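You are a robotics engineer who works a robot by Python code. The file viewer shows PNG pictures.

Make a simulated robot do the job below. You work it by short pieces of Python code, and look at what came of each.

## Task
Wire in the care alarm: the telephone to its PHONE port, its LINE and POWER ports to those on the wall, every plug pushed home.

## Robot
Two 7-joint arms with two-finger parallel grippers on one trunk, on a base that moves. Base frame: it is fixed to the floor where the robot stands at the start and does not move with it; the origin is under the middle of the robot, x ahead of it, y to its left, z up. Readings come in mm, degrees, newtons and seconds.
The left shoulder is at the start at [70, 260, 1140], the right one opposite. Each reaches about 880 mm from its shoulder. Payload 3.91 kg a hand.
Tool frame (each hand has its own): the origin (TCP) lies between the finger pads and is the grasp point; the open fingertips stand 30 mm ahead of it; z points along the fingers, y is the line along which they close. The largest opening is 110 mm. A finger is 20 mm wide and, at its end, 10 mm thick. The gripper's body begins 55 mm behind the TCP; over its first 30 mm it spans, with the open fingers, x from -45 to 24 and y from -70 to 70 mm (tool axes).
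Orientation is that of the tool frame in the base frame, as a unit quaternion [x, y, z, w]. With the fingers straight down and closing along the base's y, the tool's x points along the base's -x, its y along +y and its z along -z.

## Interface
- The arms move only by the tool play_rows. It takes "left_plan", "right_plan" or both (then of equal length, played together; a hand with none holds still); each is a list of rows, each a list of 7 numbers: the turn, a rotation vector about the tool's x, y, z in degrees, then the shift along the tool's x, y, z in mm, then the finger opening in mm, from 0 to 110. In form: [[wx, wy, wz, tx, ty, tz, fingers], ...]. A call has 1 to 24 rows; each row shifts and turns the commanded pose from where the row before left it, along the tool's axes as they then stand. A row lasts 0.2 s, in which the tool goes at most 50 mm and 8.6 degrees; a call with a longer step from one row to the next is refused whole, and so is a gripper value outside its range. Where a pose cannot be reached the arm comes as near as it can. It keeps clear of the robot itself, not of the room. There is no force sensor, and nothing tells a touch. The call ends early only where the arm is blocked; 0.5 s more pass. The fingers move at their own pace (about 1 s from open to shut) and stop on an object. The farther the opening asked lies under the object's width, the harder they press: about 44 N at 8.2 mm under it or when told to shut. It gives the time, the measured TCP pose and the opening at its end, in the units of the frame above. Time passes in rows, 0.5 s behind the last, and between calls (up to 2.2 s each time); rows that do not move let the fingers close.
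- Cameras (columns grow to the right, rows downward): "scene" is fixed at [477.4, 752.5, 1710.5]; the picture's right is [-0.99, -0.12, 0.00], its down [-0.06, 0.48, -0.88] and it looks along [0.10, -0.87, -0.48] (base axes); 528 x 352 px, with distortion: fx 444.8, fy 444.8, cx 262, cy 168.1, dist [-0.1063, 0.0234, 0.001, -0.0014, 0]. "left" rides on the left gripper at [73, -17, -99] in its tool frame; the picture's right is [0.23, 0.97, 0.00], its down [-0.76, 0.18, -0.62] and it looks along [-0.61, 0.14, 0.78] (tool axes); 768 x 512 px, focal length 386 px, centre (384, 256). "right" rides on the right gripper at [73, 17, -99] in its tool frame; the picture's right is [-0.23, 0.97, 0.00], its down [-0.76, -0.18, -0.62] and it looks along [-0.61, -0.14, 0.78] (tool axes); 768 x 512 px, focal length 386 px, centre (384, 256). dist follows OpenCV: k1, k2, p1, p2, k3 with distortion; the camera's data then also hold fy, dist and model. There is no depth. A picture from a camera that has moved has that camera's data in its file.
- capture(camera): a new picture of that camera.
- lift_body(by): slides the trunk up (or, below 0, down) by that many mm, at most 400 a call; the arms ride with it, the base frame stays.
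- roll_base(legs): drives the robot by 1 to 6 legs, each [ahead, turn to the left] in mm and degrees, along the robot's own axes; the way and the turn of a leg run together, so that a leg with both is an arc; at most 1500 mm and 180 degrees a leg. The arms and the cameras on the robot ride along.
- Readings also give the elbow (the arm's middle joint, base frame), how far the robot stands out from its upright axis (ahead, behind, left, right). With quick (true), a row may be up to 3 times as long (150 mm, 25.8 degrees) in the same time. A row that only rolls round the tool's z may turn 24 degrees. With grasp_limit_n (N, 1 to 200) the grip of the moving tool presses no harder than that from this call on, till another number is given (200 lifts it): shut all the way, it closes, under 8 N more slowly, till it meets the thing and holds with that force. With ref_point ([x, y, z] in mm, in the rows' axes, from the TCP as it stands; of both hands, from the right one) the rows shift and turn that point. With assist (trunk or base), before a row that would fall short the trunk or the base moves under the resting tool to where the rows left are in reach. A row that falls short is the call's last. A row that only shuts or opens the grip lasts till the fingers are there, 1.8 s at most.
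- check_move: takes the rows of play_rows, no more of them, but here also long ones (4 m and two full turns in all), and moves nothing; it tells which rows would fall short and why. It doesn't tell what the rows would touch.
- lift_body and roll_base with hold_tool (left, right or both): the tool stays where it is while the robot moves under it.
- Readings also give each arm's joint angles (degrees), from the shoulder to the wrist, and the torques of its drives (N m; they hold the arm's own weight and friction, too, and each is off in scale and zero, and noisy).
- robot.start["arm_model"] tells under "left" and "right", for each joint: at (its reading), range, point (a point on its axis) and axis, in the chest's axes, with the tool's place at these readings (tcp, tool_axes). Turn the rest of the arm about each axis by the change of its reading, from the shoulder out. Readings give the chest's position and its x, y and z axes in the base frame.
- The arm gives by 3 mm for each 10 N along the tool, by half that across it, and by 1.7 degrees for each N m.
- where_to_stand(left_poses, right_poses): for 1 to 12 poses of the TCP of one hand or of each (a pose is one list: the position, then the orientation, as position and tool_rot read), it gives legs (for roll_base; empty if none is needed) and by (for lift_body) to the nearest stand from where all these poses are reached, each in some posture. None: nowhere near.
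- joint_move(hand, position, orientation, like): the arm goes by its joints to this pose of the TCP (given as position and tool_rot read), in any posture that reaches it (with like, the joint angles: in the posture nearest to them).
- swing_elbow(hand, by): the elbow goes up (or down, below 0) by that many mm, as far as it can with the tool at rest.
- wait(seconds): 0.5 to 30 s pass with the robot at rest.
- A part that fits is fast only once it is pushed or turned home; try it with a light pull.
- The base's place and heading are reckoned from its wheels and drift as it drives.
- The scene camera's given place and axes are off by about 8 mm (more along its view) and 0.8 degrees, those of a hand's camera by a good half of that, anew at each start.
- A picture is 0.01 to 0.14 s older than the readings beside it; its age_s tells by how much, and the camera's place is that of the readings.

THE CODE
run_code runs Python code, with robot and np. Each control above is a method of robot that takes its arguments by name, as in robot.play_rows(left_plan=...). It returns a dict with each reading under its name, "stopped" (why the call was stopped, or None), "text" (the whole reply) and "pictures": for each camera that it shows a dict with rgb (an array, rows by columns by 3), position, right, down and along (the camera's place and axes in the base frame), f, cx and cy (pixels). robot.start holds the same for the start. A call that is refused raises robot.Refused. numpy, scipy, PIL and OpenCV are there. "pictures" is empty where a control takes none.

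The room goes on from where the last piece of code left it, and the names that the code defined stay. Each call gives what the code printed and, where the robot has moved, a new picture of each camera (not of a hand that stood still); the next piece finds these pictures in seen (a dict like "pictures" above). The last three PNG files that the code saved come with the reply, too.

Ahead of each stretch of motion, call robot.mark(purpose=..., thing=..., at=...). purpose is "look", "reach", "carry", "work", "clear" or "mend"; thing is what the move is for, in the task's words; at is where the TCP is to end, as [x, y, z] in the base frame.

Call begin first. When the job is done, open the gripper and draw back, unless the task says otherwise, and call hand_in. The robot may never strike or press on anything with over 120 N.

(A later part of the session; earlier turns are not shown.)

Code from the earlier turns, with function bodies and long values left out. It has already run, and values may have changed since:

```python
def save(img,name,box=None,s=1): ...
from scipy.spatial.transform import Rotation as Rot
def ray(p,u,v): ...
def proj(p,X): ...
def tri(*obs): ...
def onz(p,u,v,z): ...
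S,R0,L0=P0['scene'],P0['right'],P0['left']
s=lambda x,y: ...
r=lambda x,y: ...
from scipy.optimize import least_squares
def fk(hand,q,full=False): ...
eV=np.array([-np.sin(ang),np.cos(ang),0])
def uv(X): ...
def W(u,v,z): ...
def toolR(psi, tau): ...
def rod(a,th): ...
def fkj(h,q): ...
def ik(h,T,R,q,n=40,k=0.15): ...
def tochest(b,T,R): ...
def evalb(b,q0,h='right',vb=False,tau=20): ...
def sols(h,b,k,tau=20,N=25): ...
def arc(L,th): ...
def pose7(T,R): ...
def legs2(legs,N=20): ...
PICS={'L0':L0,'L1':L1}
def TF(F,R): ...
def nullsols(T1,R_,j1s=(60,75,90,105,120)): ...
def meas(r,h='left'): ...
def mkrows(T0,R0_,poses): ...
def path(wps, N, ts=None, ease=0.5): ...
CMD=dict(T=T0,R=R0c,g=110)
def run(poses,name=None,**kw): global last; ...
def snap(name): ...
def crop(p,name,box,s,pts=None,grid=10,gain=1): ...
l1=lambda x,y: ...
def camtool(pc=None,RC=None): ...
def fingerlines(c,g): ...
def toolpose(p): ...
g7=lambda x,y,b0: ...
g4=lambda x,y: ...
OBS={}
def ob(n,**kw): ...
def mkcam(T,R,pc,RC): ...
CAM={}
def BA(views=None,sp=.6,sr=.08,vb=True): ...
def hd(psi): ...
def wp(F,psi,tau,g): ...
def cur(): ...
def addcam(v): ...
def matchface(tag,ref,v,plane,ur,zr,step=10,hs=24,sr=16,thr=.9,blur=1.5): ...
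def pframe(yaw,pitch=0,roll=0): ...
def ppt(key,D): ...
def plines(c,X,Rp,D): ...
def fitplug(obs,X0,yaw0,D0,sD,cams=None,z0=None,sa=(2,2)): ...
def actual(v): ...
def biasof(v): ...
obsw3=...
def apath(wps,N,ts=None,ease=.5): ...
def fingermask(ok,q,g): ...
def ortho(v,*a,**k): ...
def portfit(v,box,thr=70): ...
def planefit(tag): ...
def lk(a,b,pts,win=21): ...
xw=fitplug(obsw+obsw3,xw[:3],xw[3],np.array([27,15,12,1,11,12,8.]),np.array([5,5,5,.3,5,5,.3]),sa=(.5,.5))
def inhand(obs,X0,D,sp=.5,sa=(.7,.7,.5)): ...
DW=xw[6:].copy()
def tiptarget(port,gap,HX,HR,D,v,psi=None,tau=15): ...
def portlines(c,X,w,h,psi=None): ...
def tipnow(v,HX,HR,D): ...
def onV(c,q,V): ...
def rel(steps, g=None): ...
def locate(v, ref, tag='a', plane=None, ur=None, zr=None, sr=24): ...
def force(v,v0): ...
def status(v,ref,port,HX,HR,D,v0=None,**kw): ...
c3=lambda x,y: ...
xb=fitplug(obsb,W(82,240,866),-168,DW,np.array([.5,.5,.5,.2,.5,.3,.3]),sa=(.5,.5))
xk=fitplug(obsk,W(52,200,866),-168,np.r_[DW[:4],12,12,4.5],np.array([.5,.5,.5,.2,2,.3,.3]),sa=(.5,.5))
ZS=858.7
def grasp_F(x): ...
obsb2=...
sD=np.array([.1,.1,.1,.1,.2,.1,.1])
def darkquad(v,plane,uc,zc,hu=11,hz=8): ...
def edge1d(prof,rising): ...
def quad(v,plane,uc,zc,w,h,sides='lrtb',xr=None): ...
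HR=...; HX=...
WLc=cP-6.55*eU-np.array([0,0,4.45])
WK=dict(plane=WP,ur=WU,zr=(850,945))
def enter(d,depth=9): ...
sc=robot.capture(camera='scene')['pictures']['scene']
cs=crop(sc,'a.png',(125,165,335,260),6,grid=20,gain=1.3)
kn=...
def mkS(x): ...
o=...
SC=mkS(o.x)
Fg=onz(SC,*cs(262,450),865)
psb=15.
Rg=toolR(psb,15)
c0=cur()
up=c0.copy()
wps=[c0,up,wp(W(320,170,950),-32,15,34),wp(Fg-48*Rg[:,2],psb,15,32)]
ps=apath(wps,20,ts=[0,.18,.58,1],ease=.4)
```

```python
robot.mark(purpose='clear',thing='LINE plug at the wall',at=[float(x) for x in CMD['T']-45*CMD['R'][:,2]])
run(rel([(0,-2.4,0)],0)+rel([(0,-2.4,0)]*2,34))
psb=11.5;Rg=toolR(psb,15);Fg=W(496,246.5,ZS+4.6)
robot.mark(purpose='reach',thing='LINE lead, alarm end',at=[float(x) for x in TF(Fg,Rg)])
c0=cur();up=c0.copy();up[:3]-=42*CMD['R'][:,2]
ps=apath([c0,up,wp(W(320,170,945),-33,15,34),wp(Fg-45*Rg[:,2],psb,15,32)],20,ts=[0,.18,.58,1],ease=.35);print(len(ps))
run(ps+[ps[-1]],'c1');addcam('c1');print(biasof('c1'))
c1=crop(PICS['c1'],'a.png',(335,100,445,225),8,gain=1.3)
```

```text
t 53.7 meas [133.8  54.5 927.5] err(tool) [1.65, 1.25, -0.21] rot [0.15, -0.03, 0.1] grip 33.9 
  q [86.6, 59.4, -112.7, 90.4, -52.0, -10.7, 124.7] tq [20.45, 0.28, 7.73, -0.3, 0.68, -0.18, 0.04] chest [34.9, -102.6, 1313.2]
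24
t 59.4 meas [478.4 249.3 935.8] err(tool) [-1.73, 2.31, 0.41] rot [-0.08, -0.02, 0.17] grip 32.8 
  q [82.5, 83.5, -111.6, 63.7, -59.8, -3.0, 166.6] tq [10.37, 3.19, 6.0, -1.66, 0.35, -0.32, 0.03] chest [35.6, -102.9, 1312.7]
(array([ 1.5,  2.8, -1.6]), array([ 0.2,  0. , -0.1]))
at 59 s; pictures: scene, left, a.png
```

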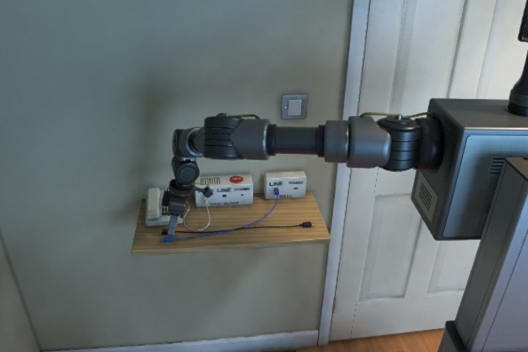

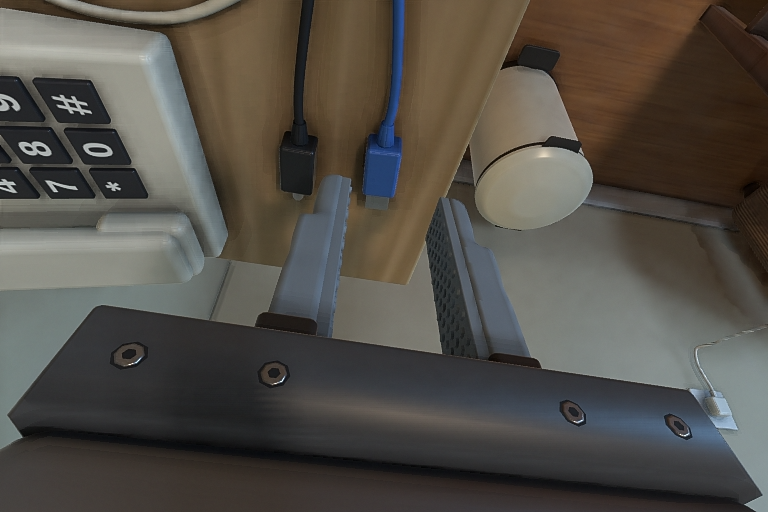

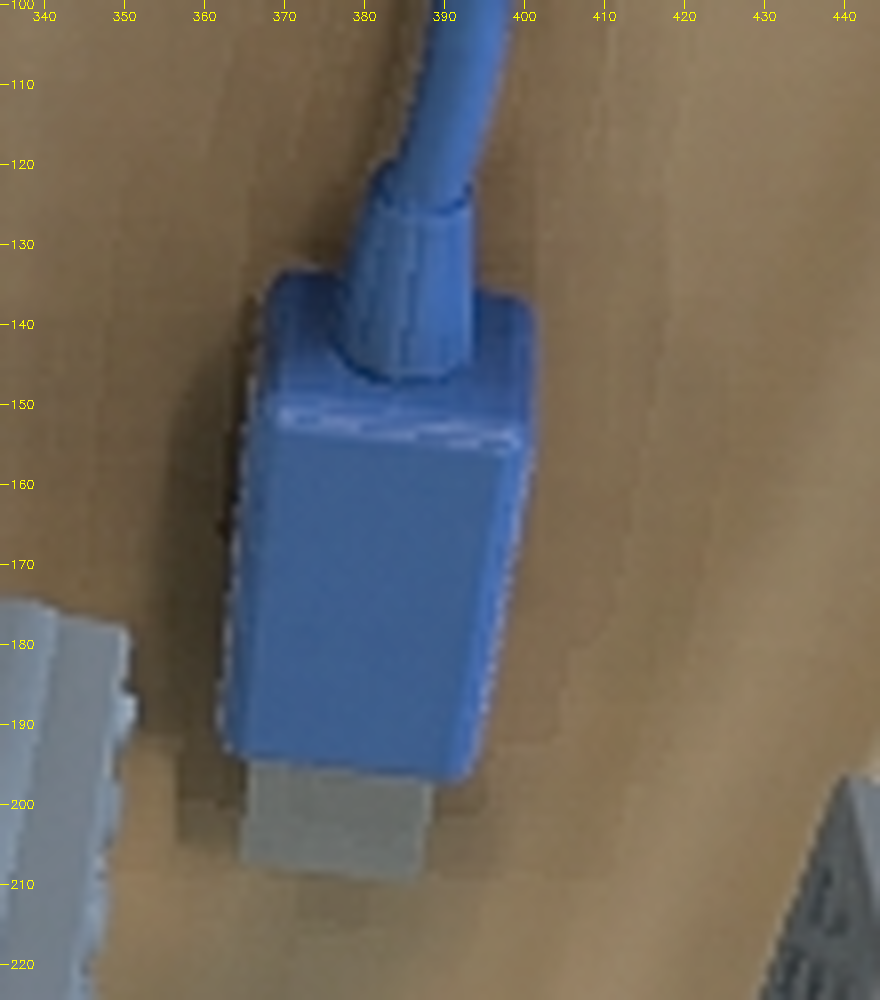

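```python
obsc1=[('c1','trR',c1(277,432)),('c1','trL',c1(503,455)),('c1','tfR',c1(247,755)),('c1','tfL',c1(452,776)),('c1','tipR',c1(240,866)),('c1','tipL',c1(422,884)),('c1','brR',c1(275,272)),('c1','brL',c1(532,300))]
xc1=fitplug(obsc1,W(510,247,865),15,DW,sD,z0=865.0,sa=(.3,.3))
xc1f=fitplug(obsc1,W(510,247,865),15,DW,sD,sa=(.3,.3))
crop(PICS['c1'],'a.png',(335,100,445,225),8,plines(CAM['c1'],xc1[:3],pframe(*xc1[3:6]),xc1[6:]),gain=1.3)
c2=crop(PICS['c1'],'b.png',(255,100,345,215),8,gain=2)
T,R=meas(last);print(T[2],actual('c1')[0][2],CMD['T'][2]);print(last['text'])
Fg=grasp_F(xc1);bias=biasof('c1')[0];bias[2]=(bias[2]+T[2]-CMD['T'][2])/2
ps=apath([cur(),wp(Fg-bias,xc1[3],15,30)],5,ease=.9)
print(robot.check_move(left_plan=mkrows(CMD['T'],CMD['R'],ps))['text'])
```

```text
front face centre [514.2 247.4 864.9] ypr [17.8 -0.1 -0.1] dims [27.6 15.6 13.4  1.4 11.2 11.8  7.9] 
 sd [0.3 0.1 0.3 0.3 0.3 0.3 0.1 0.1 0.1 0.1 0.2 0.1 0.1] 
 res px [-0.4 -0.5  0.3  0.1 -0.3  0.  -0.   0.3  0.3  0.   0.1  0.3  0.3 -0.2 -0.3  0.1]
front face centre [515.  247.5 863.9] ypr [17.8 -0.1 -0.1] dims [27.7 15.6 13.4  1.4 11.3 11.8  7.9] 
 sd [0.9 0.3 1.1 0.3 0.3 0.3 0.1 0.1 0.1 0.1 0.2 0.1 0.1] 
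 res px [-0.3 -0.5  0.3  0.1 -0.3 -0.1 -0.   0.2  0.4 -0.1  0.   0.1  0.4 -0.1 -0.4  0.3]
935.8 934.1494944666624 935.7444369716802
time: 59.4
left_position: [880.1, -304.5, 935.8]
left_tool_rot: [-0.098, 0.987, 0.014, 0.13]
left_grip_width: 32.8
left_joint angles: [82.5, 83.5, -111.6, 63.7, -59.8, -3.0, 166.6]
left_joint torques: [10.37, 3.19, 6.0, -1.66, 0.35, -0.32, 0.03]
left_elbow: [679.7, -150.3, 1292.8]
right_position: [-360.0, -496.2, 1376.3]
right_tool_rot: [0.656, 0.755, 0.0, 0.0]
right_grip_width: 110.0
right_joint angles: [4.0, 142.8, 14.3, 115.1, -76.0, 54.3, 127.5]
right_joint torques: [5.9, 10.23, 4.48, -5.93, -0.05, 0.07, -0.05]
right_elbow: [-432.4, -248.5, 1617.6]
left joints allow a turn about the tool's z of: [340.0, 0.0]
trunk travel left (down, up): [-820.0, 120.0]
robot x, y, heading: [31.0, -101.7, -81.9]
stands out: [388.0, 284.0, 837.0, 563.0]
chest position: [35.6, -102.9, 1312.7]
chest axes: [[0.141, -0.99, -0.0004], [0.99, 0.141, -0.0004], [0.0004, -0.0004, 1.0]]
every row is in reach
at 59 s; pictures: scene, a.png, b.png
```

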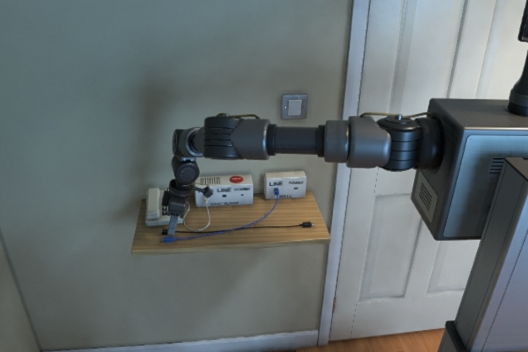

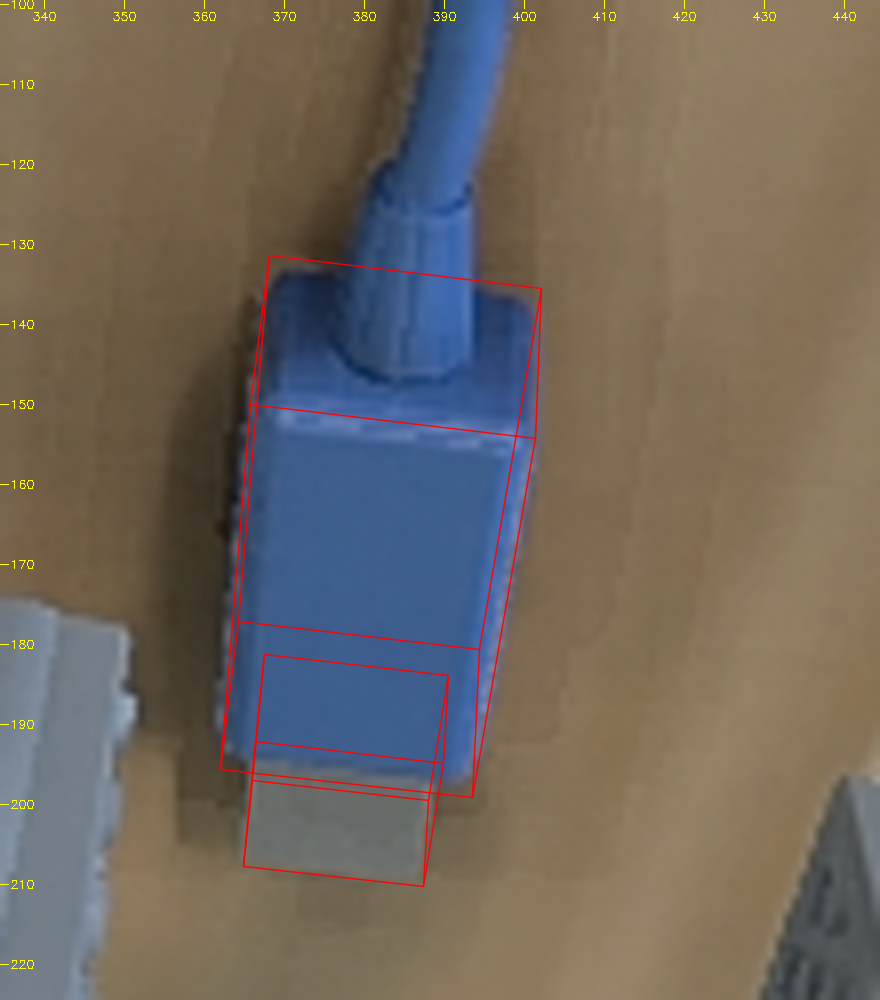

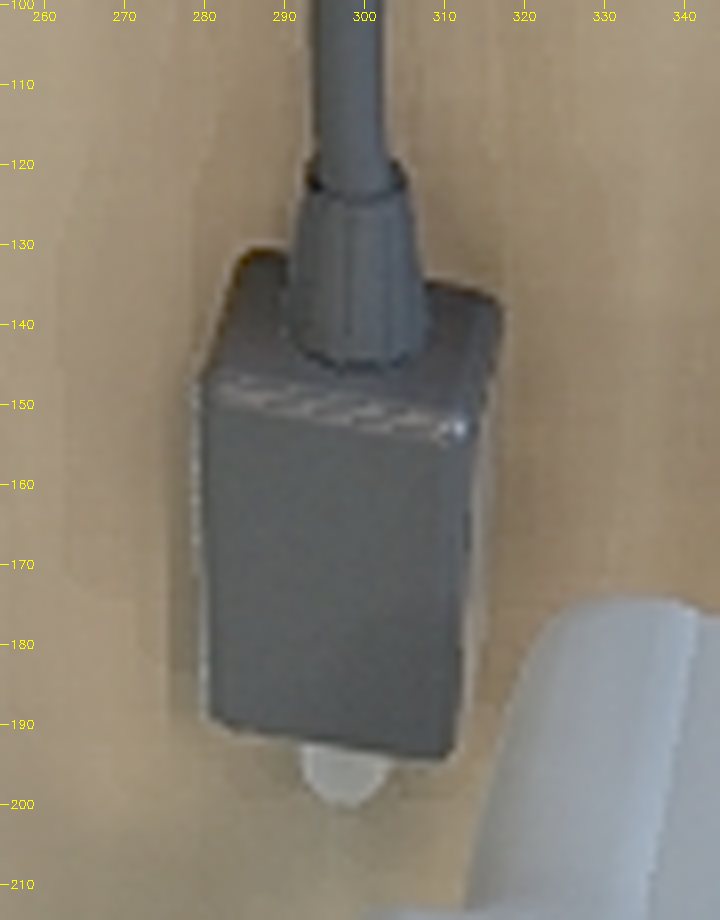

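```python
ps=apath([cur(),wp(Fg-bias,16.8,15,30)],5,ease=.9)
run(ps+[ps[-1]],'c2');addcam('c2');print(biasof('c2'))
c1=crop(PICS['c2'],'a.png',(335,150,445,270),8,gain=1.5)
c3_=crop(PICS['c2'],'b.png',(235,150,335,270),8,gain=2)
```

```text
t 60.8 meas [491.9 246.1 893.6] err(tool) [-2.17, 2.62, 0.02] rot [-0.24, -0.01, -0.1] grip 29.7 
  q [73.1, 76.8, -113.2, 52.9, -52.7, 4.5, 172.3] tq [11.61, 6.16, 4.0, -2.71, 0.04, -0.19, -0.06] chest [35.2, -102.4, 1312.7]
(array([ 0.4,  2.8, -0.4]), array([0.2, 0.3, 0.1]))
at 61 s; pictures: scene, left, a.png, b.png
```

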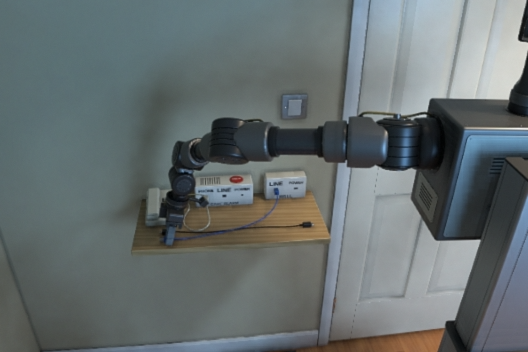

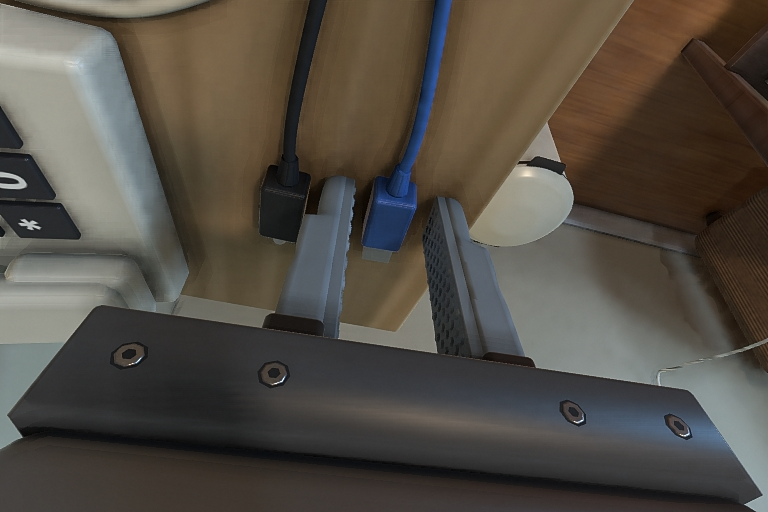

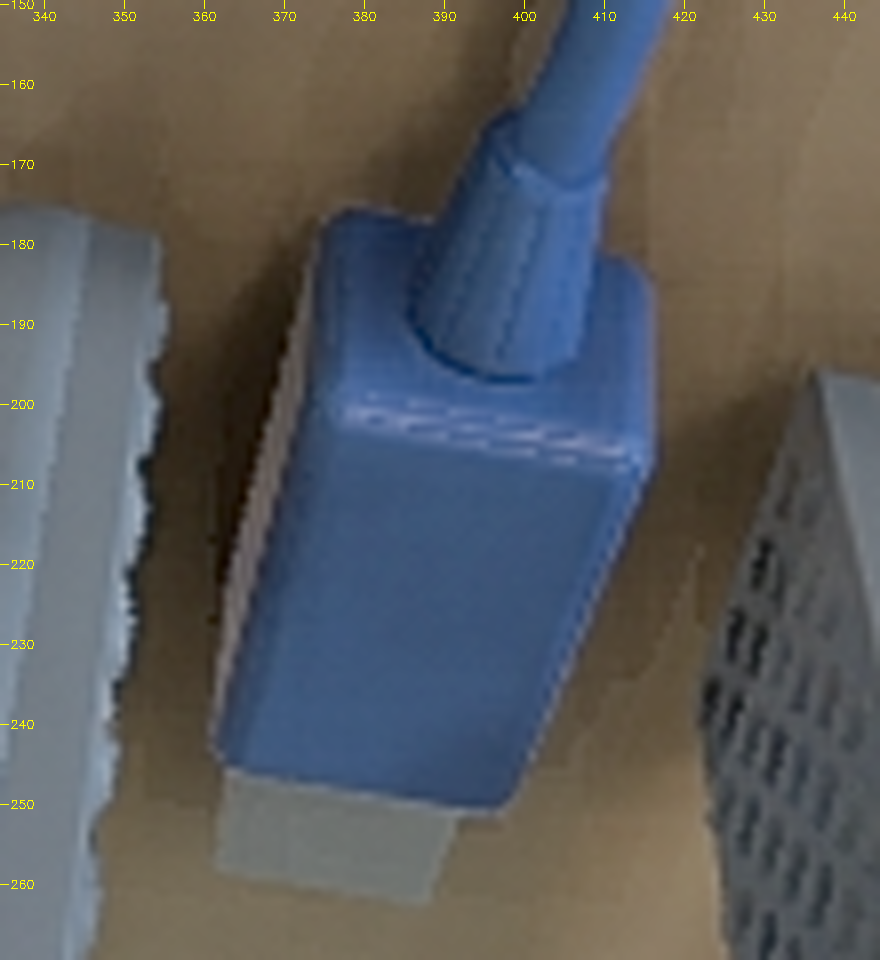

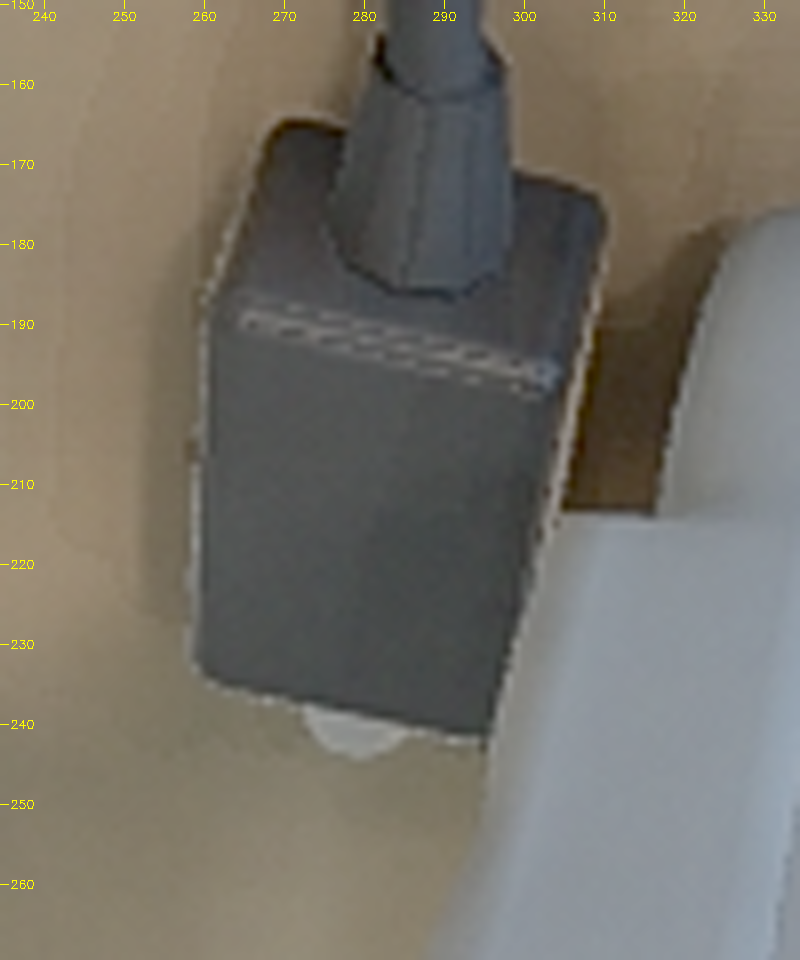

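```python
obsc2=[('c2','trR',c1(337,428)),('c2','trL',c1(612,475)),('c2','tfR',c1(245,768)),('c2','tfL',c1(490,808)),('c2','tipR',c1(215,870)),('c2','tipL',c1(430,905)),('c2','brR',c1(333,210)),('c2','brL',c1(650,268))]
xc2=fitplug(obsc2,xc1[:3],xc1[3],DW,sD,z0=865.0,sa=(.3,.3));T,R=actual('c2');h1=R.T@(xc2[:3]-T)
xc3=fitplug(obsc2+obsc1,xc1[:3],xc1[3],DW,sD,sa=(.3,.3));h2=R.T@(xc3[:3]-T)
xc4=fitplug(obsc2,xc1[:3],xc1[3],DW,sD/5,sa=(.3,.3));h3=R.T@(xc4[:3]-T);print('height',h1,'2views',h2,'size',h3)
for v,ob_,x_ in(('w3',obsw3,xw),('b2',obsb2,xb)):
    x_=fitplug(ob_,x_[:3],x_[3],DW,sD/5,sa=(.3,.3));T,R=actual(v);print(v,'size',R.T@(x_[:3]-T))
run([(CMD['T'],CMD['R'],0)],'c3')
robot.mark(purpose='carry',thing='LINE lead, alarm end',at=[float(x) for x in W(316,82,929)])
ps=apath([cur(),wp(W(494,243,890),13,15,0),wp(W(412,203,928),-28,15,0),wp(W(336,150,916),-66,15,0),wp(W(315,116,900),-76.7,15,0)],16,ts=[0,.17,.5,.8,1],ease=.4);print(len(ps))
run(ps+[ps[-1]],'c4');addcam('c4');print(biasof('c4'))
c1=crop(PICS['c4'],'a.png',(345,155,445,305),7,gain=1.4)
```

```text
front face centre [514.6 247.6 864.9] ypr [17.7 -0.1 -0. ] dims [27.7 15.6 13.4  1.4 11.2 11.8  7.9] 
 sd [0.3 0.2 0.3 0.2 0.3 0.3 0.1 0.1 0.1 0.1 0.2 0.1 0.1] 
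 res px [-0.3 -0.4  0.7  0.3 -0.4 -0.   0.1  0.2  0.2  0.1  0.1  0.1  0.5 -0.2 -0.9 -0. ]
front face centre [513.5 247.3 865.8] ypr [17.7 -0.3 -0.1] dims [27.6 15.6 13.4  1.5 11.1 11.8  7.9] 
 sd [0.4 0.2 0.4 0.2 0.2 0.3 0.1 0.1 0.1 0.1 0.2 0.1 0.1] 
 res px [-0.3 -0.4  0.6  0.1 -0.3 -0.1  0.   0.1  0.1  0.1  0.2  0.1  0.4 -0.5 -0.8 -0.4 -0.2 -0.1  0.2  0.4 -0.2  0.1 -0.2  0.4  0.3  0.1  0.1  0.4  0.4 -0.1 -0.3
  0.3]
front face centre [515.7 247.9 863.9] ypr [17.6 -0.1 -0. ] dims [27.7 15.6 13.4  1.3 11.3 11.8  7.9] 
 sd [0.5 0.3 0.5 0.2 0.3 0.3 0.  0.  0.  0.  0.  0.  0. ] 
 res px [-0.5 -0.5  0.9  0.2 -0.6 -0.   0.2  0.2  0.4 -0.   0.  -0.1  0.5  0.1 -1.   0.2]
height [-15.8  -0.   32.8] 2views [-14.9  -0.2  31.7] size [-16.7   0.2  34.1]
front face centre [142.5 122.1 864.8] ypr [-163.2    0.1   -0.3] dims [27.7 15.6 13.4  1.3 11.3 11.8  7.9] 
 sd [0.5 0.3 0.5 0.2 0.3 0.3 0.  0.  0.  0.  0.  0.  0. ] 
 res px [-0.8 -0.2  0.3 -0.  -0.2 -0.  -0.7  0.4  0.3 -0.1  0.3  0.3  0.8 -0.1  0.2 -0.1]
w3 size [-15.3   1.5  33.2]
front face centre [ 69.4 241.9 863.8] ypr [-165.6   -0.    -0.1] dims [27.7 15.6 13.4  1.3 11.3 11.8  7.9] 
 sd [0.6 0.3 0.5 0.2 0.3 0.3 0.  0.  0.  0.  0.  0.  0. ] 
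 res px [-0.3 -0.2  0.6  0.2 -1.1 -0.1  0.2  0.2  0.4 -0.   0.3 -0.   1.  -0.2 -1.1  0.1]
b2 size [-16.3   0.5  34.2]
t 61.4 meas [492.1 245.8 893.5] err(tool) [-2.36, 2.35, 0.17] rot [-0.24, -0.01, -0.1] grip 14.7 
  q [73.0, 76.7, -113.1, 52.7, -52.6, 4.6, 172.2] tq [11.27, 6.44, 3.84, -2.49, 0.18, -0.27, -0.02] chest [35.2, -102.5, 1312.7]
25
t 67.5 meas [315.6 125.5 928.9] err(tool) [1.71, 0.68, -0.38] rot [0.08, 0.12, -0.15] grip 14.7 
  q [82.5, 77.6, -109.3, 79.4, -48.7, 1.0, 98.8] tq [14.76, 2.62, 7.73, -1.01, 0.74, 0.06, -0.06] chest [35.1, -102.2, 1314.0]
(array([0.6, 2.5, 0.1]), array([0.1, 0.1, 0.2]))
at 68 s; pictures: scene, left, a.png
```

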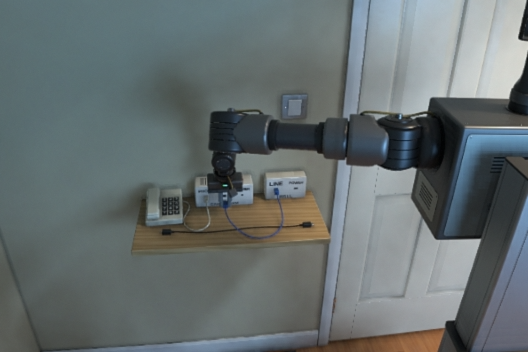

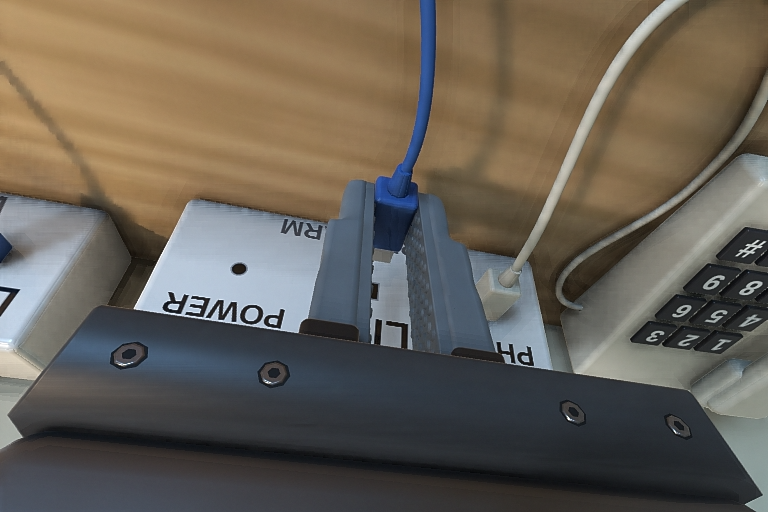

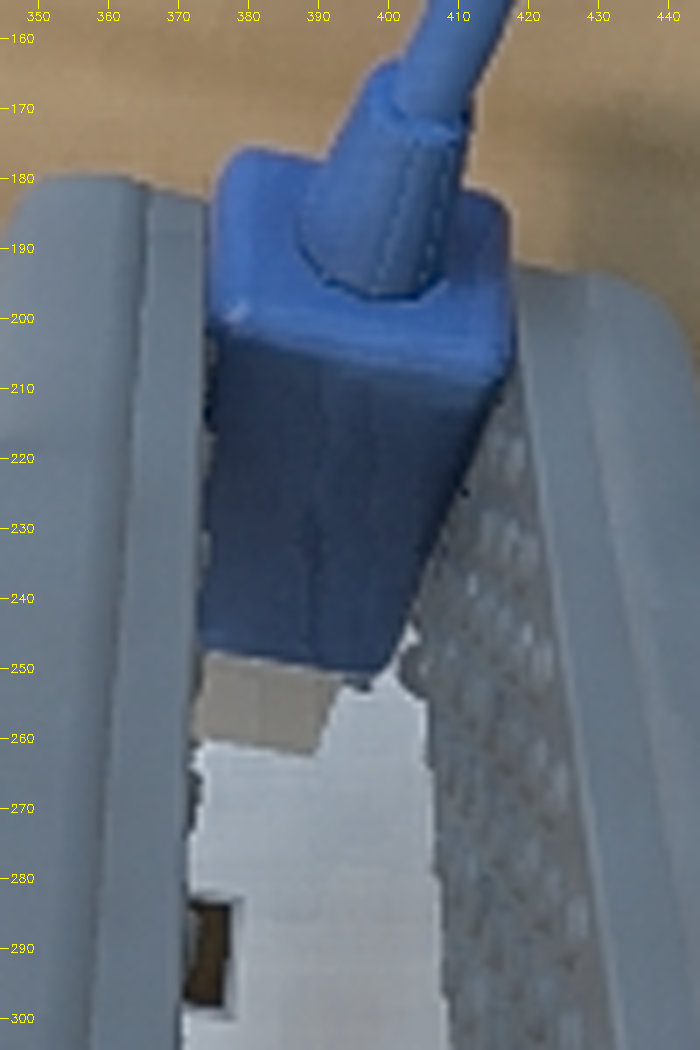

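```python
AP=[58.6,.0054]
locate('c4','w1')
HX,HR=inhand([('tipL',c1(315,756)),('tfL',c1(368,676)),('brR',c1(235,150)),('brL',c1(505,205)),('trL',c1(488,388))],np.array([-15.55,0,32.5]),DW)
PSI=-76.7
cL=[onV(CAM['w6'],OBS['aLINE']['w6'],59.3),onV(CAM['w5'],OBS['aLINE']['w5'],59.3),onV(CAM['b4'],OBS['aLINE']['b4'],59.3)];print([uv(x) for x in cL],uv(onV(CAM['c4'],c1(225,1008),59.3)))
AL=W(316.25,59.3,900.3)
tg=tiptarget(AL,5.5,HX,HR,DW,'c4');print(uv(tg[:3]),tg)
robot.mark(purpose='carry',thing='LINE lead, alarm end',at=[float(x) for x in tg[:3]])
ps=apath([cur(),tg],5,ease=.9);run(ps+[ps[-1]],'c5')
locate('c5','w1')
tp_,Rp=tipnow('c5',HX,HR,DW);d=uv(AL)-uv(tp_);print(np.round(d,2).tolist(),Rot.from_matrix(Rp).as_euler('ZYX',degrees=True))
c1=crop(PICS['c5'],'a.png',(355,225,415,285),14,portlines(CAM['c5'],AL,13.1,8.9),gain=1.5)
```

```text
tmp w1 c4 29 [1.47, 0.23]
tmp w1 c4 28 [0.01, 0.0]
 locate c4 [-1.42, -0.11, -0.11, -0.0, -0.01, -0.01] res 0.03
in hand [-15.64, 0.39, 32.68, 0.39, -0.62, -0.25] res [-0.4  0.3  0.1  0.3  0.2 -0.2  0.2 -0.4 -0.3  0. ]
[array([316.2,  59.3, 900.4]), array([316.2,  59.3, 900.3]), array([316.2,  59.3, 900.3])] [322.6  59.3 904.5]
[315.9  97.1 927.9] [ 755.9 -489.4  927.9  -76.9   15.     0. ]
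t 69.0 meas [316.4  99.4 927.2] err(tool) [2.43, 0.5, 0.1] rot [-0.08, 0.1, 0.06] grip 14.7 
  q [81.9, 73.2, -108.7, 72.8, -49.0, 3.6, 97.3] tq [15.6, 2.95, 6.99, -1.03, 1.03, 0.04, -0.09] chest [35.2, -102.2, 1314.0]
tmp w1 c5 47 [1.92, 0.94]
tmp w1 c5 52 [0.0, 0.0]
 locate c5 [-1.79, 0.83, -0.24, 0.01, 0.06, 0.01] res 0.03
[0.09, -4.66, 0.31] [-76.7   0.7  -0.3]
at 69 s; pictures: scene, left, a.png
```

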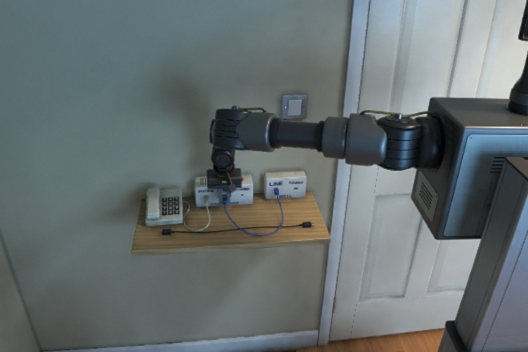

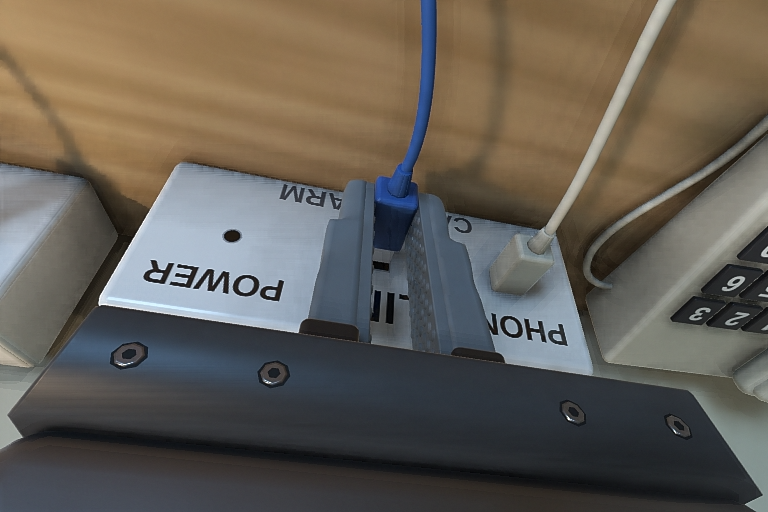

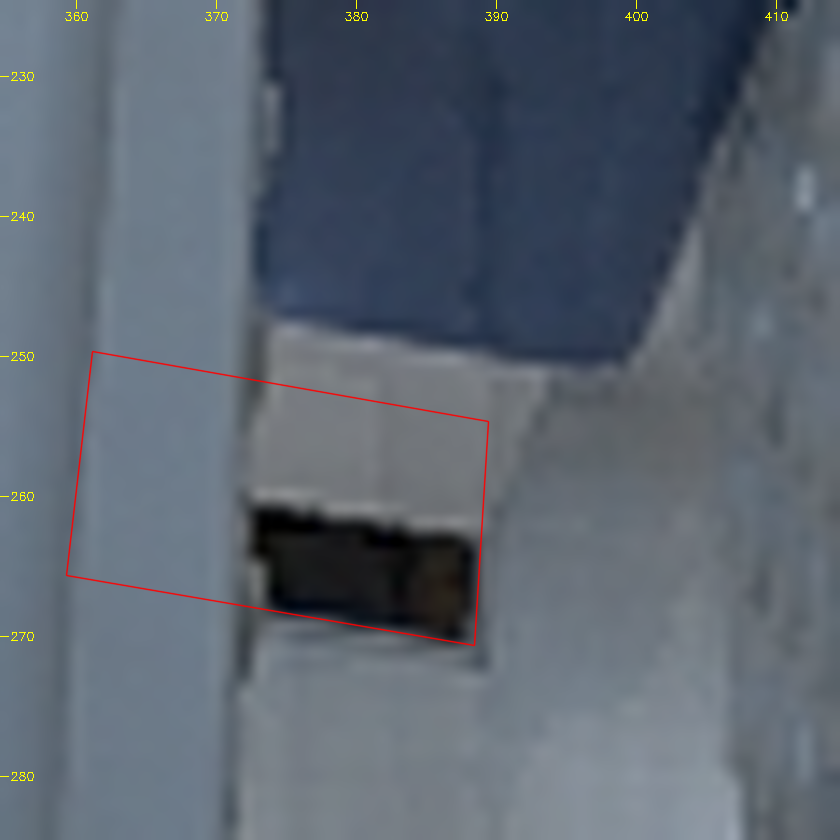

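```python
robot.mark(purpose='work',thing='LINE lead into alarm LINE port',at=[float(x) for x in CMD['T']+(d[1]-11.3)*eV])
d[2]-=.1
run(enter(d),'c6');st=status('c6','c5',AL,HX,HR,DW)
crop(PICS['c6'],'a.png',(355,225,415,285),10,gain=1.5)
if st[1]<-4:
    run(rel([(0,-2.5,0),(0,-6,0),(0.05,-10,0),(.1,-13,0),(.1,-14.5,0)]),'c7');st=status('c7','c5',AL,HX,HR,DW)
    crop(PICS['c7'],'b.png',(345,155,445,305),6,gain=1.5)
```

```text
t 70.4 meas [318.2  87.9 928.7] err(tool) [4.19, 2.17, -1.68] rot [0.14, 0.38, 0.12] grip 14.7 
  q [81.8, 71.1, -108.6, 69.5, -49.7, 5.0, 96.6] tq [19.12, 0.37, 9.28, -1.54, 2.73, -0.22, 0.02] chest [33.6, -101.8, 1314.2]
tmp c5 c6 76 [-0.02, -0.13]
tmp c5 c6 83 [-0.0, 0.0]
 locate c6 [0.05, 0.17, 0.35, 0.03, -0.05, -0.05] res 0.02
 tip-port [0.12, -5.51, -0.23] [-76.8   1.   -0.3]
 force U,V,z [ 0.6 -6.4  1.3] dtq [ 3.5 -2.6  2.3 -0.5  1.7 -0.3  0.1]
t 71.7 meas [318.1  81.5 927.1] err(tool) [12.53, 1.95, -1.98] rot [0.18, 1.37, 0.05] grip 14.7 
  q [81.7, 68.7, -108.6, 65.8, -51.1, 6.7, 95.9] tq [26.57, -2.65, 14.6, -2.75, 8.6, -1.1, 0.03] chest [33.0, -100.8, 1313.2]
tmp c5 c7 76 [1.18, 0.77]
tmp c5 c7 83 [0.0, 0.0]
 locate c7 [-1.03, -0.22, -0.61, 0.02, -0.01, -0.15] res 0.03
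 tip-port [0.2, -11.71, -0.32] [-76.6   2.   -0.4]
 force U,V,z [  3.5 -30.1  -2.7] dtq [11.  -5.6  7.6 -1.7  7.6 -1.1  0.1]
at 72 s; pictures: scene, right, left, a.png, b.png
```

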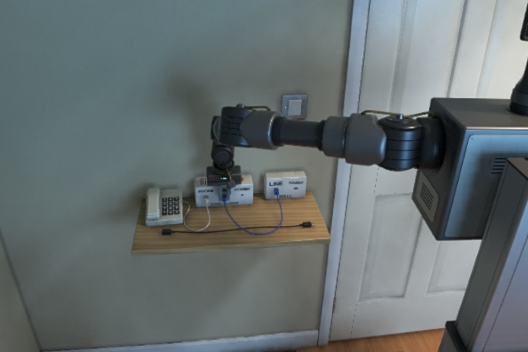

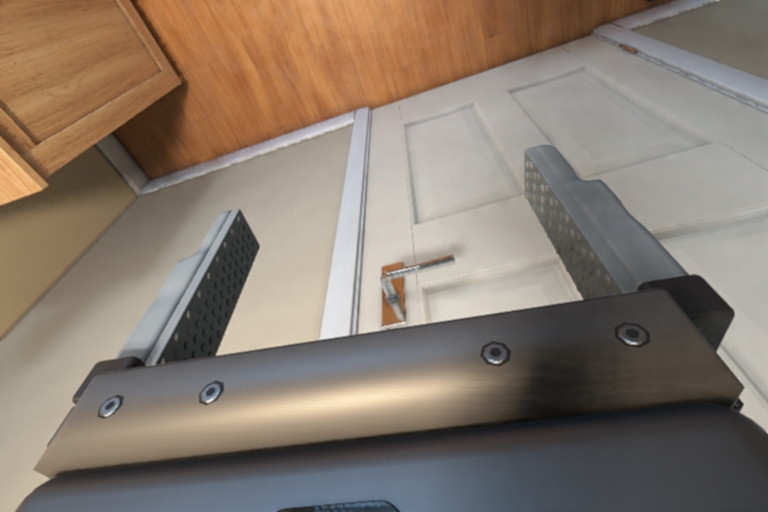

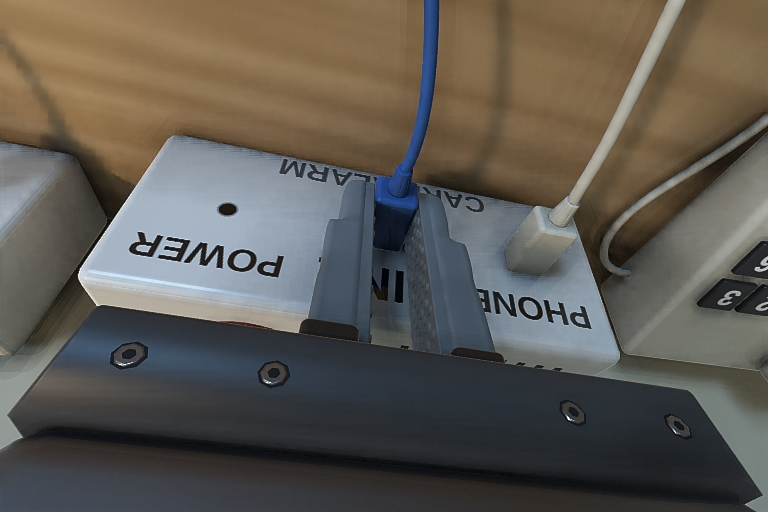

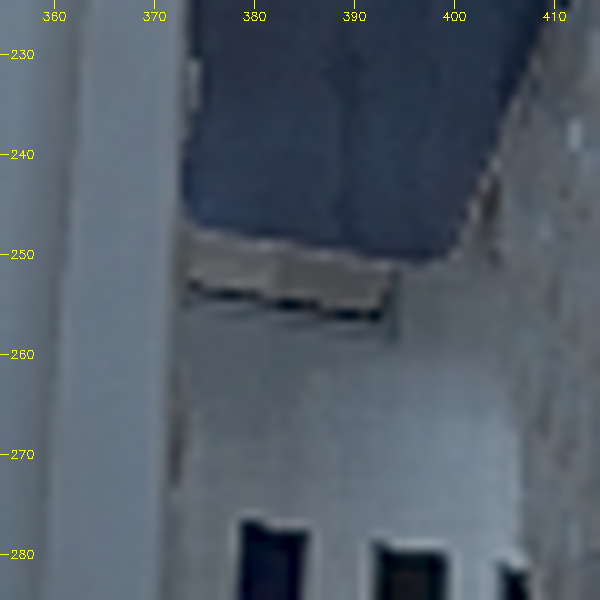

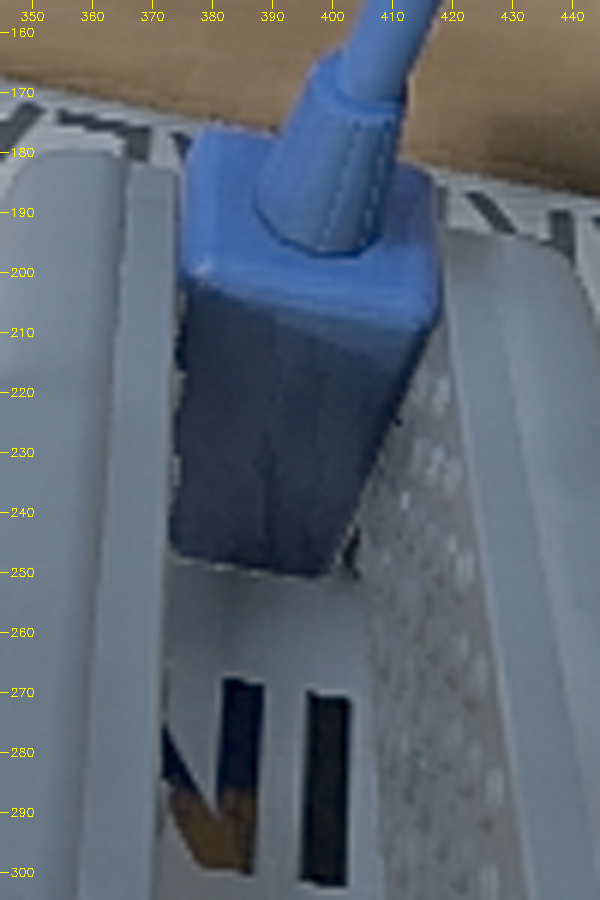

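```python
robot.mark(purpose='work',thing='light pull on LINE plug at the alarm',at=[float(x) for x in CMD['T']+14*eV])
run(rel([(0,4,0),(0,9,0),(0,13,0),(0,14.2,0),(0,14.2,0)]),'c8');status('c8','c5',AL,HX,HR,DW)
sc=robot.capture(camera='scene')['pictures']['scene']
cs=crop(sc,'a.png',(125,165,335,260),6,grid=20,gain=1.3)
for q in[(60,0),(110,13),(165,18),(205,11),(235,0)]: print('white',uv(onz(CAM['c1'],*q,861)))
for q in[(305,5),(300,60),(298,120)]: print('black',uv(onz(CAM['c1'],*q,863)))
for v,qs in(('w5',[(662,0),(620,75),(560,170),(690,3),(760,35)]),('w6',[(675,0),(630,85)])):
    for q in qs: print(v,uv(onz(CAM[v],*q,861)))
obsl=[('c1','trR',c2(222,410)),('c1','trL',c2(448,445)),('c1','tfR',c2(222,722)),('c1','tfL',c2(437,755)),('c1','brR',c2(243,253)),('c1','brL',c2(500,300)),
      ('c2','trR',c3_(232,332)),('c2','trL',c3_(533,395)),('c2','tfR',c3_(215,680)),('c2','brR',c3_(278,122)),('c2','brL',c3_(603,198))]
xl=fitplug(obsl,W(520,204,865),10,DW,sD,sa=(.3,.3))
for v,q in(('c1',c2(345,805)),('c2',c3_(357,758))):
    o_,d_=ray(CAM[v],*q);X=o_+d_*((xl[2]+2.7-o_[2])/d_[2]);print('barrel tip',pframe(*xl[3:6]).T@(X-xl[:3]))
```

```text
t 73.0 meas [317.1  83.6 927. ] err(tool) [0.79, 0.99, 0.96] rot [-0.2, -0.41, -0.01] grip 14.7 
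  q [81.2, 71.1, -107.6, 69.5, -49.2, 4.2, 96.8] tq [14.86, 2.98, 6.15, -0.6, -0.34, 0.64, -0.07] chest [34.9, -103.3, 1312.8]
tmp c5 c8 76 [1.81, -0.58]
tmp c5 c8 83 [0.0, 0.0]
 locate c8 [-1.66, -0.09, 0.92, 0.01, -0.02, -0.14] res 0.02
 tip-port [0.18, -11.65, -0.22] [-76.4   0.2  -0. ]
 force U,V,z [-2.4  6.6  3.6] dtq [-0.7  0.  -0.8  0.4 -1.4  0.6  0. ]
white [456.5 122.4 861. ]
white [457.2 138.7 861. ]
white [454.8 158.2 861. ]
white [449.3 173.  861. ]
white [443.5 184.  861. ]
black [439.2 208.3 863. ]
black [458.5 206.9 863. ]
black [485.1 206.4 863. ]
w5 [446.2 204.3 861. ]
w5 [450.4 180.2 861. ]
w5 [455.2 134.9 861. ]
w5 [455.2 205.7 861. ]
w5 [484.8 203.4 861. ]
w6 [450.2 166.  861. ]
w6 [456.3 138.7 861. ]
front face centre [522.2 207.4 865. ] ypr [13.2 -0.1 -0.2] dims [27.6 15.7 13.3  1.4 11.3 11.8  7.9] 
 sd [0.6 0.1 0.6 0.3 0.3 0.3 0.1 0.1 0.1 0.1 0.2 0.1 0.1] 
 res px [-0.9 -0.2 -0.   0.7  0.4  0.9 -0.3  1.1  0.3 -0.  -0.1 -0.   0.3 -0.5 -0.1  0.3  0.1 -0.1  0.4 -1.  -0.1 -0.6]
barrel tip [7.7 0.2 2.7]
barrel tip [8.  0.3 2.7]
at 73 s; pictures: scene, right, a.png
```

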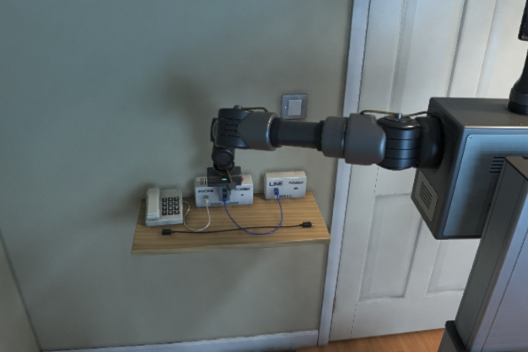

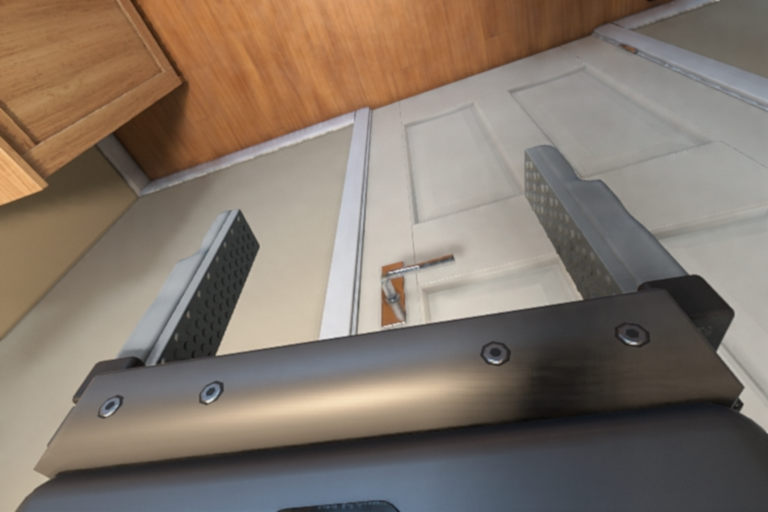

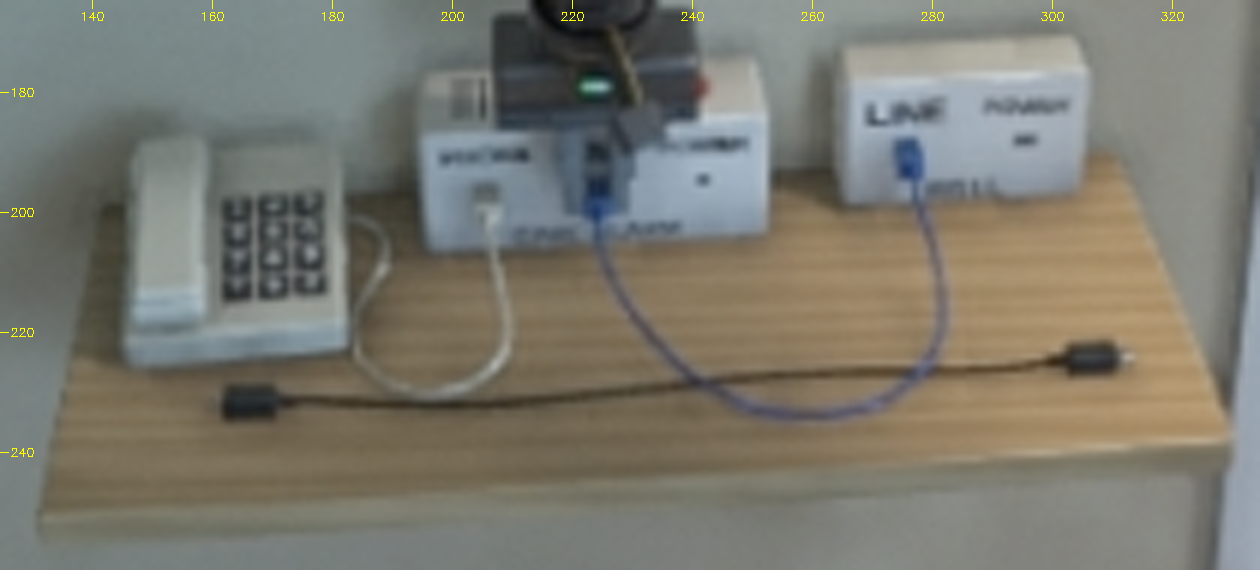

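```python
robot.mark(purpose='clear',thing='LINE plug at the alarm',at=[float(x) for x in CMD['T']-45*CMD['R'][:,2]])
run(rel([(0,-2.4,0)],0)+rel([(0,-2.4,0)]*2,34))
Fg=grasp_F(xk);Rg=toolR(xk[3],15);bias=np.array([0,1.5,.2])
robot.mark(purpose='reach',thing='POWER lead, wall end',at=[float(x) for x in TF(Fg,Rg)])
c0=cur();up=c0.copy();up[:3]-=42*CMD['R'][:,2]
ps=apath([c0,up,wp(W(190,170,945),-120,15,34),wp(Fg-42*Rg[:,2]-bias,xk[3],15,32)],20,ts=[0,.18,.58,1],ease=.3);print(len(ps))
run(ps+[ps[-1]],'k1');addcam('k1');print(biasof('k1'))
c1=crop(PICS['k1'],'a.png',(335,110,445,230),8,gain=2)
```

```text
t 74.2 meas [316.8  83.5 927.9] err(tool) [2.75, 0.67, -0.49] rot [-0.28, 0.08, -0.17] grip 33.8 
  q [81.4, 70.6, -107.6, 69.0, -49.9, 4.4, 96.8] tq [17.15, 2.71, 6.86, -1.33, 0.87, -0.01, -0.03] chest [34.6, -101.5, 1312.8]
23
t 79.2 meas [ 71.7 208.1 931.9] err(tool) [0.27, -2.3, 0.7] rot [0.1, 0.09, 0.01] grip 32.2 
  q [86.4, 70.3, -113.3, 113.6, -55.1, -1.1, 45.0] tq [14.94, 0.77, 6.96, 0.19, 0.75, 0.18, -0.06] chest [33.8, -103.0, 1311.7]
(array([-1.5,  1.2,  1. ]), array([ 0. , -0.2,  0.1]))
at 79 s; pictures: scene, left, a.png
```

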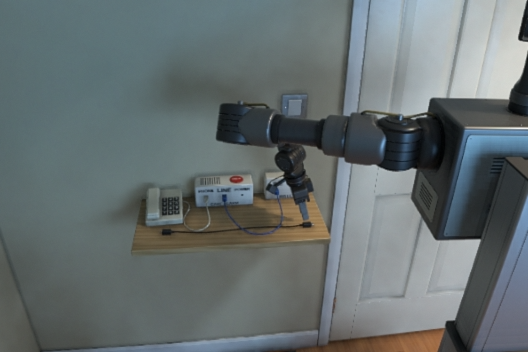

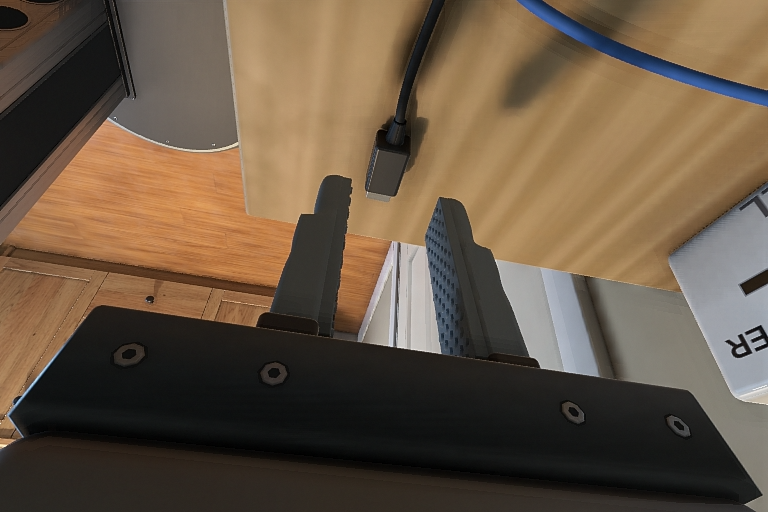

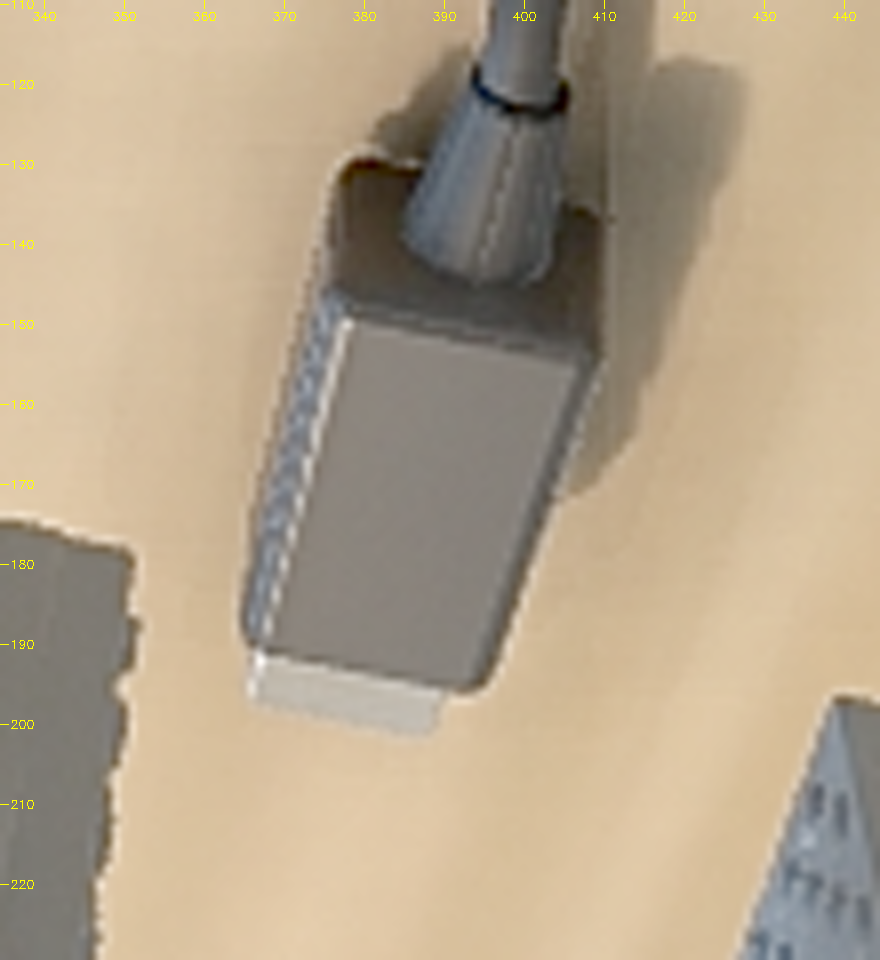

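```python
DK=np.r_[DW[:4],8.3,11.9,4.5];sK=np.array([.1,.1,.1,.1,1.5,.2,.1])
obsk1=[('k1','trR',c1(348,322)),('k1','trL',c1(578,368)),('k1','tfR',c1(270,648)),('k1','tfL',c1(470,686)),('k1','tipR',c1(247,702)),('k1','tipL',c1(432,740)),('k1','brR',c1(345,160)),('k1','brL',c1(603,215))]
xk1=fitplug(obsk1,xk[:3],xk[3],DK,sK,z0=865.4,sa=(.3,.3))
Fg=grasp_F(xk1);bias=biasof('k1')[0];bias[2]=(bias[2]+meas(last)[0][2]-CMD['T'][2])/2;print(bias)
ps=apath([cur(),wp(Fg-bias,xk1[3],15,30)],5,ease=.9)
run(ps+[ps[-1]],'k2');addcam('k2');print(biasof('k2'))
c1=crop(PICS['k2'],'a.png',(335,150,445,270),8,gain=2)
```

```text
front face centre [ 37.8 207.8 865.3] ypr [-166.7   -0.1   -0.1] dims [27.6 15.6 13.4  1.4  7.8 11.9  4.5] 
 sd [0.3 0.1 0.3 0.3 0.3 0.3 0.1 0.1 0.1 0.1 0.3 0.2 0.1] 
 res px [-0.1 -0.4 -0.   0.  -0.8  0.   0.1  0.4  0.4  0.2  0.2 -0.   0.6 -0.1 -0.4 -0. ]
[-1.5  1.2  0.1]
t 80.5 meas [ 62.2 206.  891.8] err(tool) [1.07, 0.4, 0.06] rot [0.25, -0.01, 0.03] grip 30.3 
  q [81.5, 66.7, -115.8, 110.1, -48.6, -3.5, 43.7] tq [15.65, 2.41, 6.73, 0.6, 0.72, 0.24, -0.07] chest [33.8, -102.6, 1312.0]
(array([1.2, 1.3, 1.6]), array([ 0.1, -0.1, -0.1]))
at 81 s; pictures: scene, left, a.png
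```

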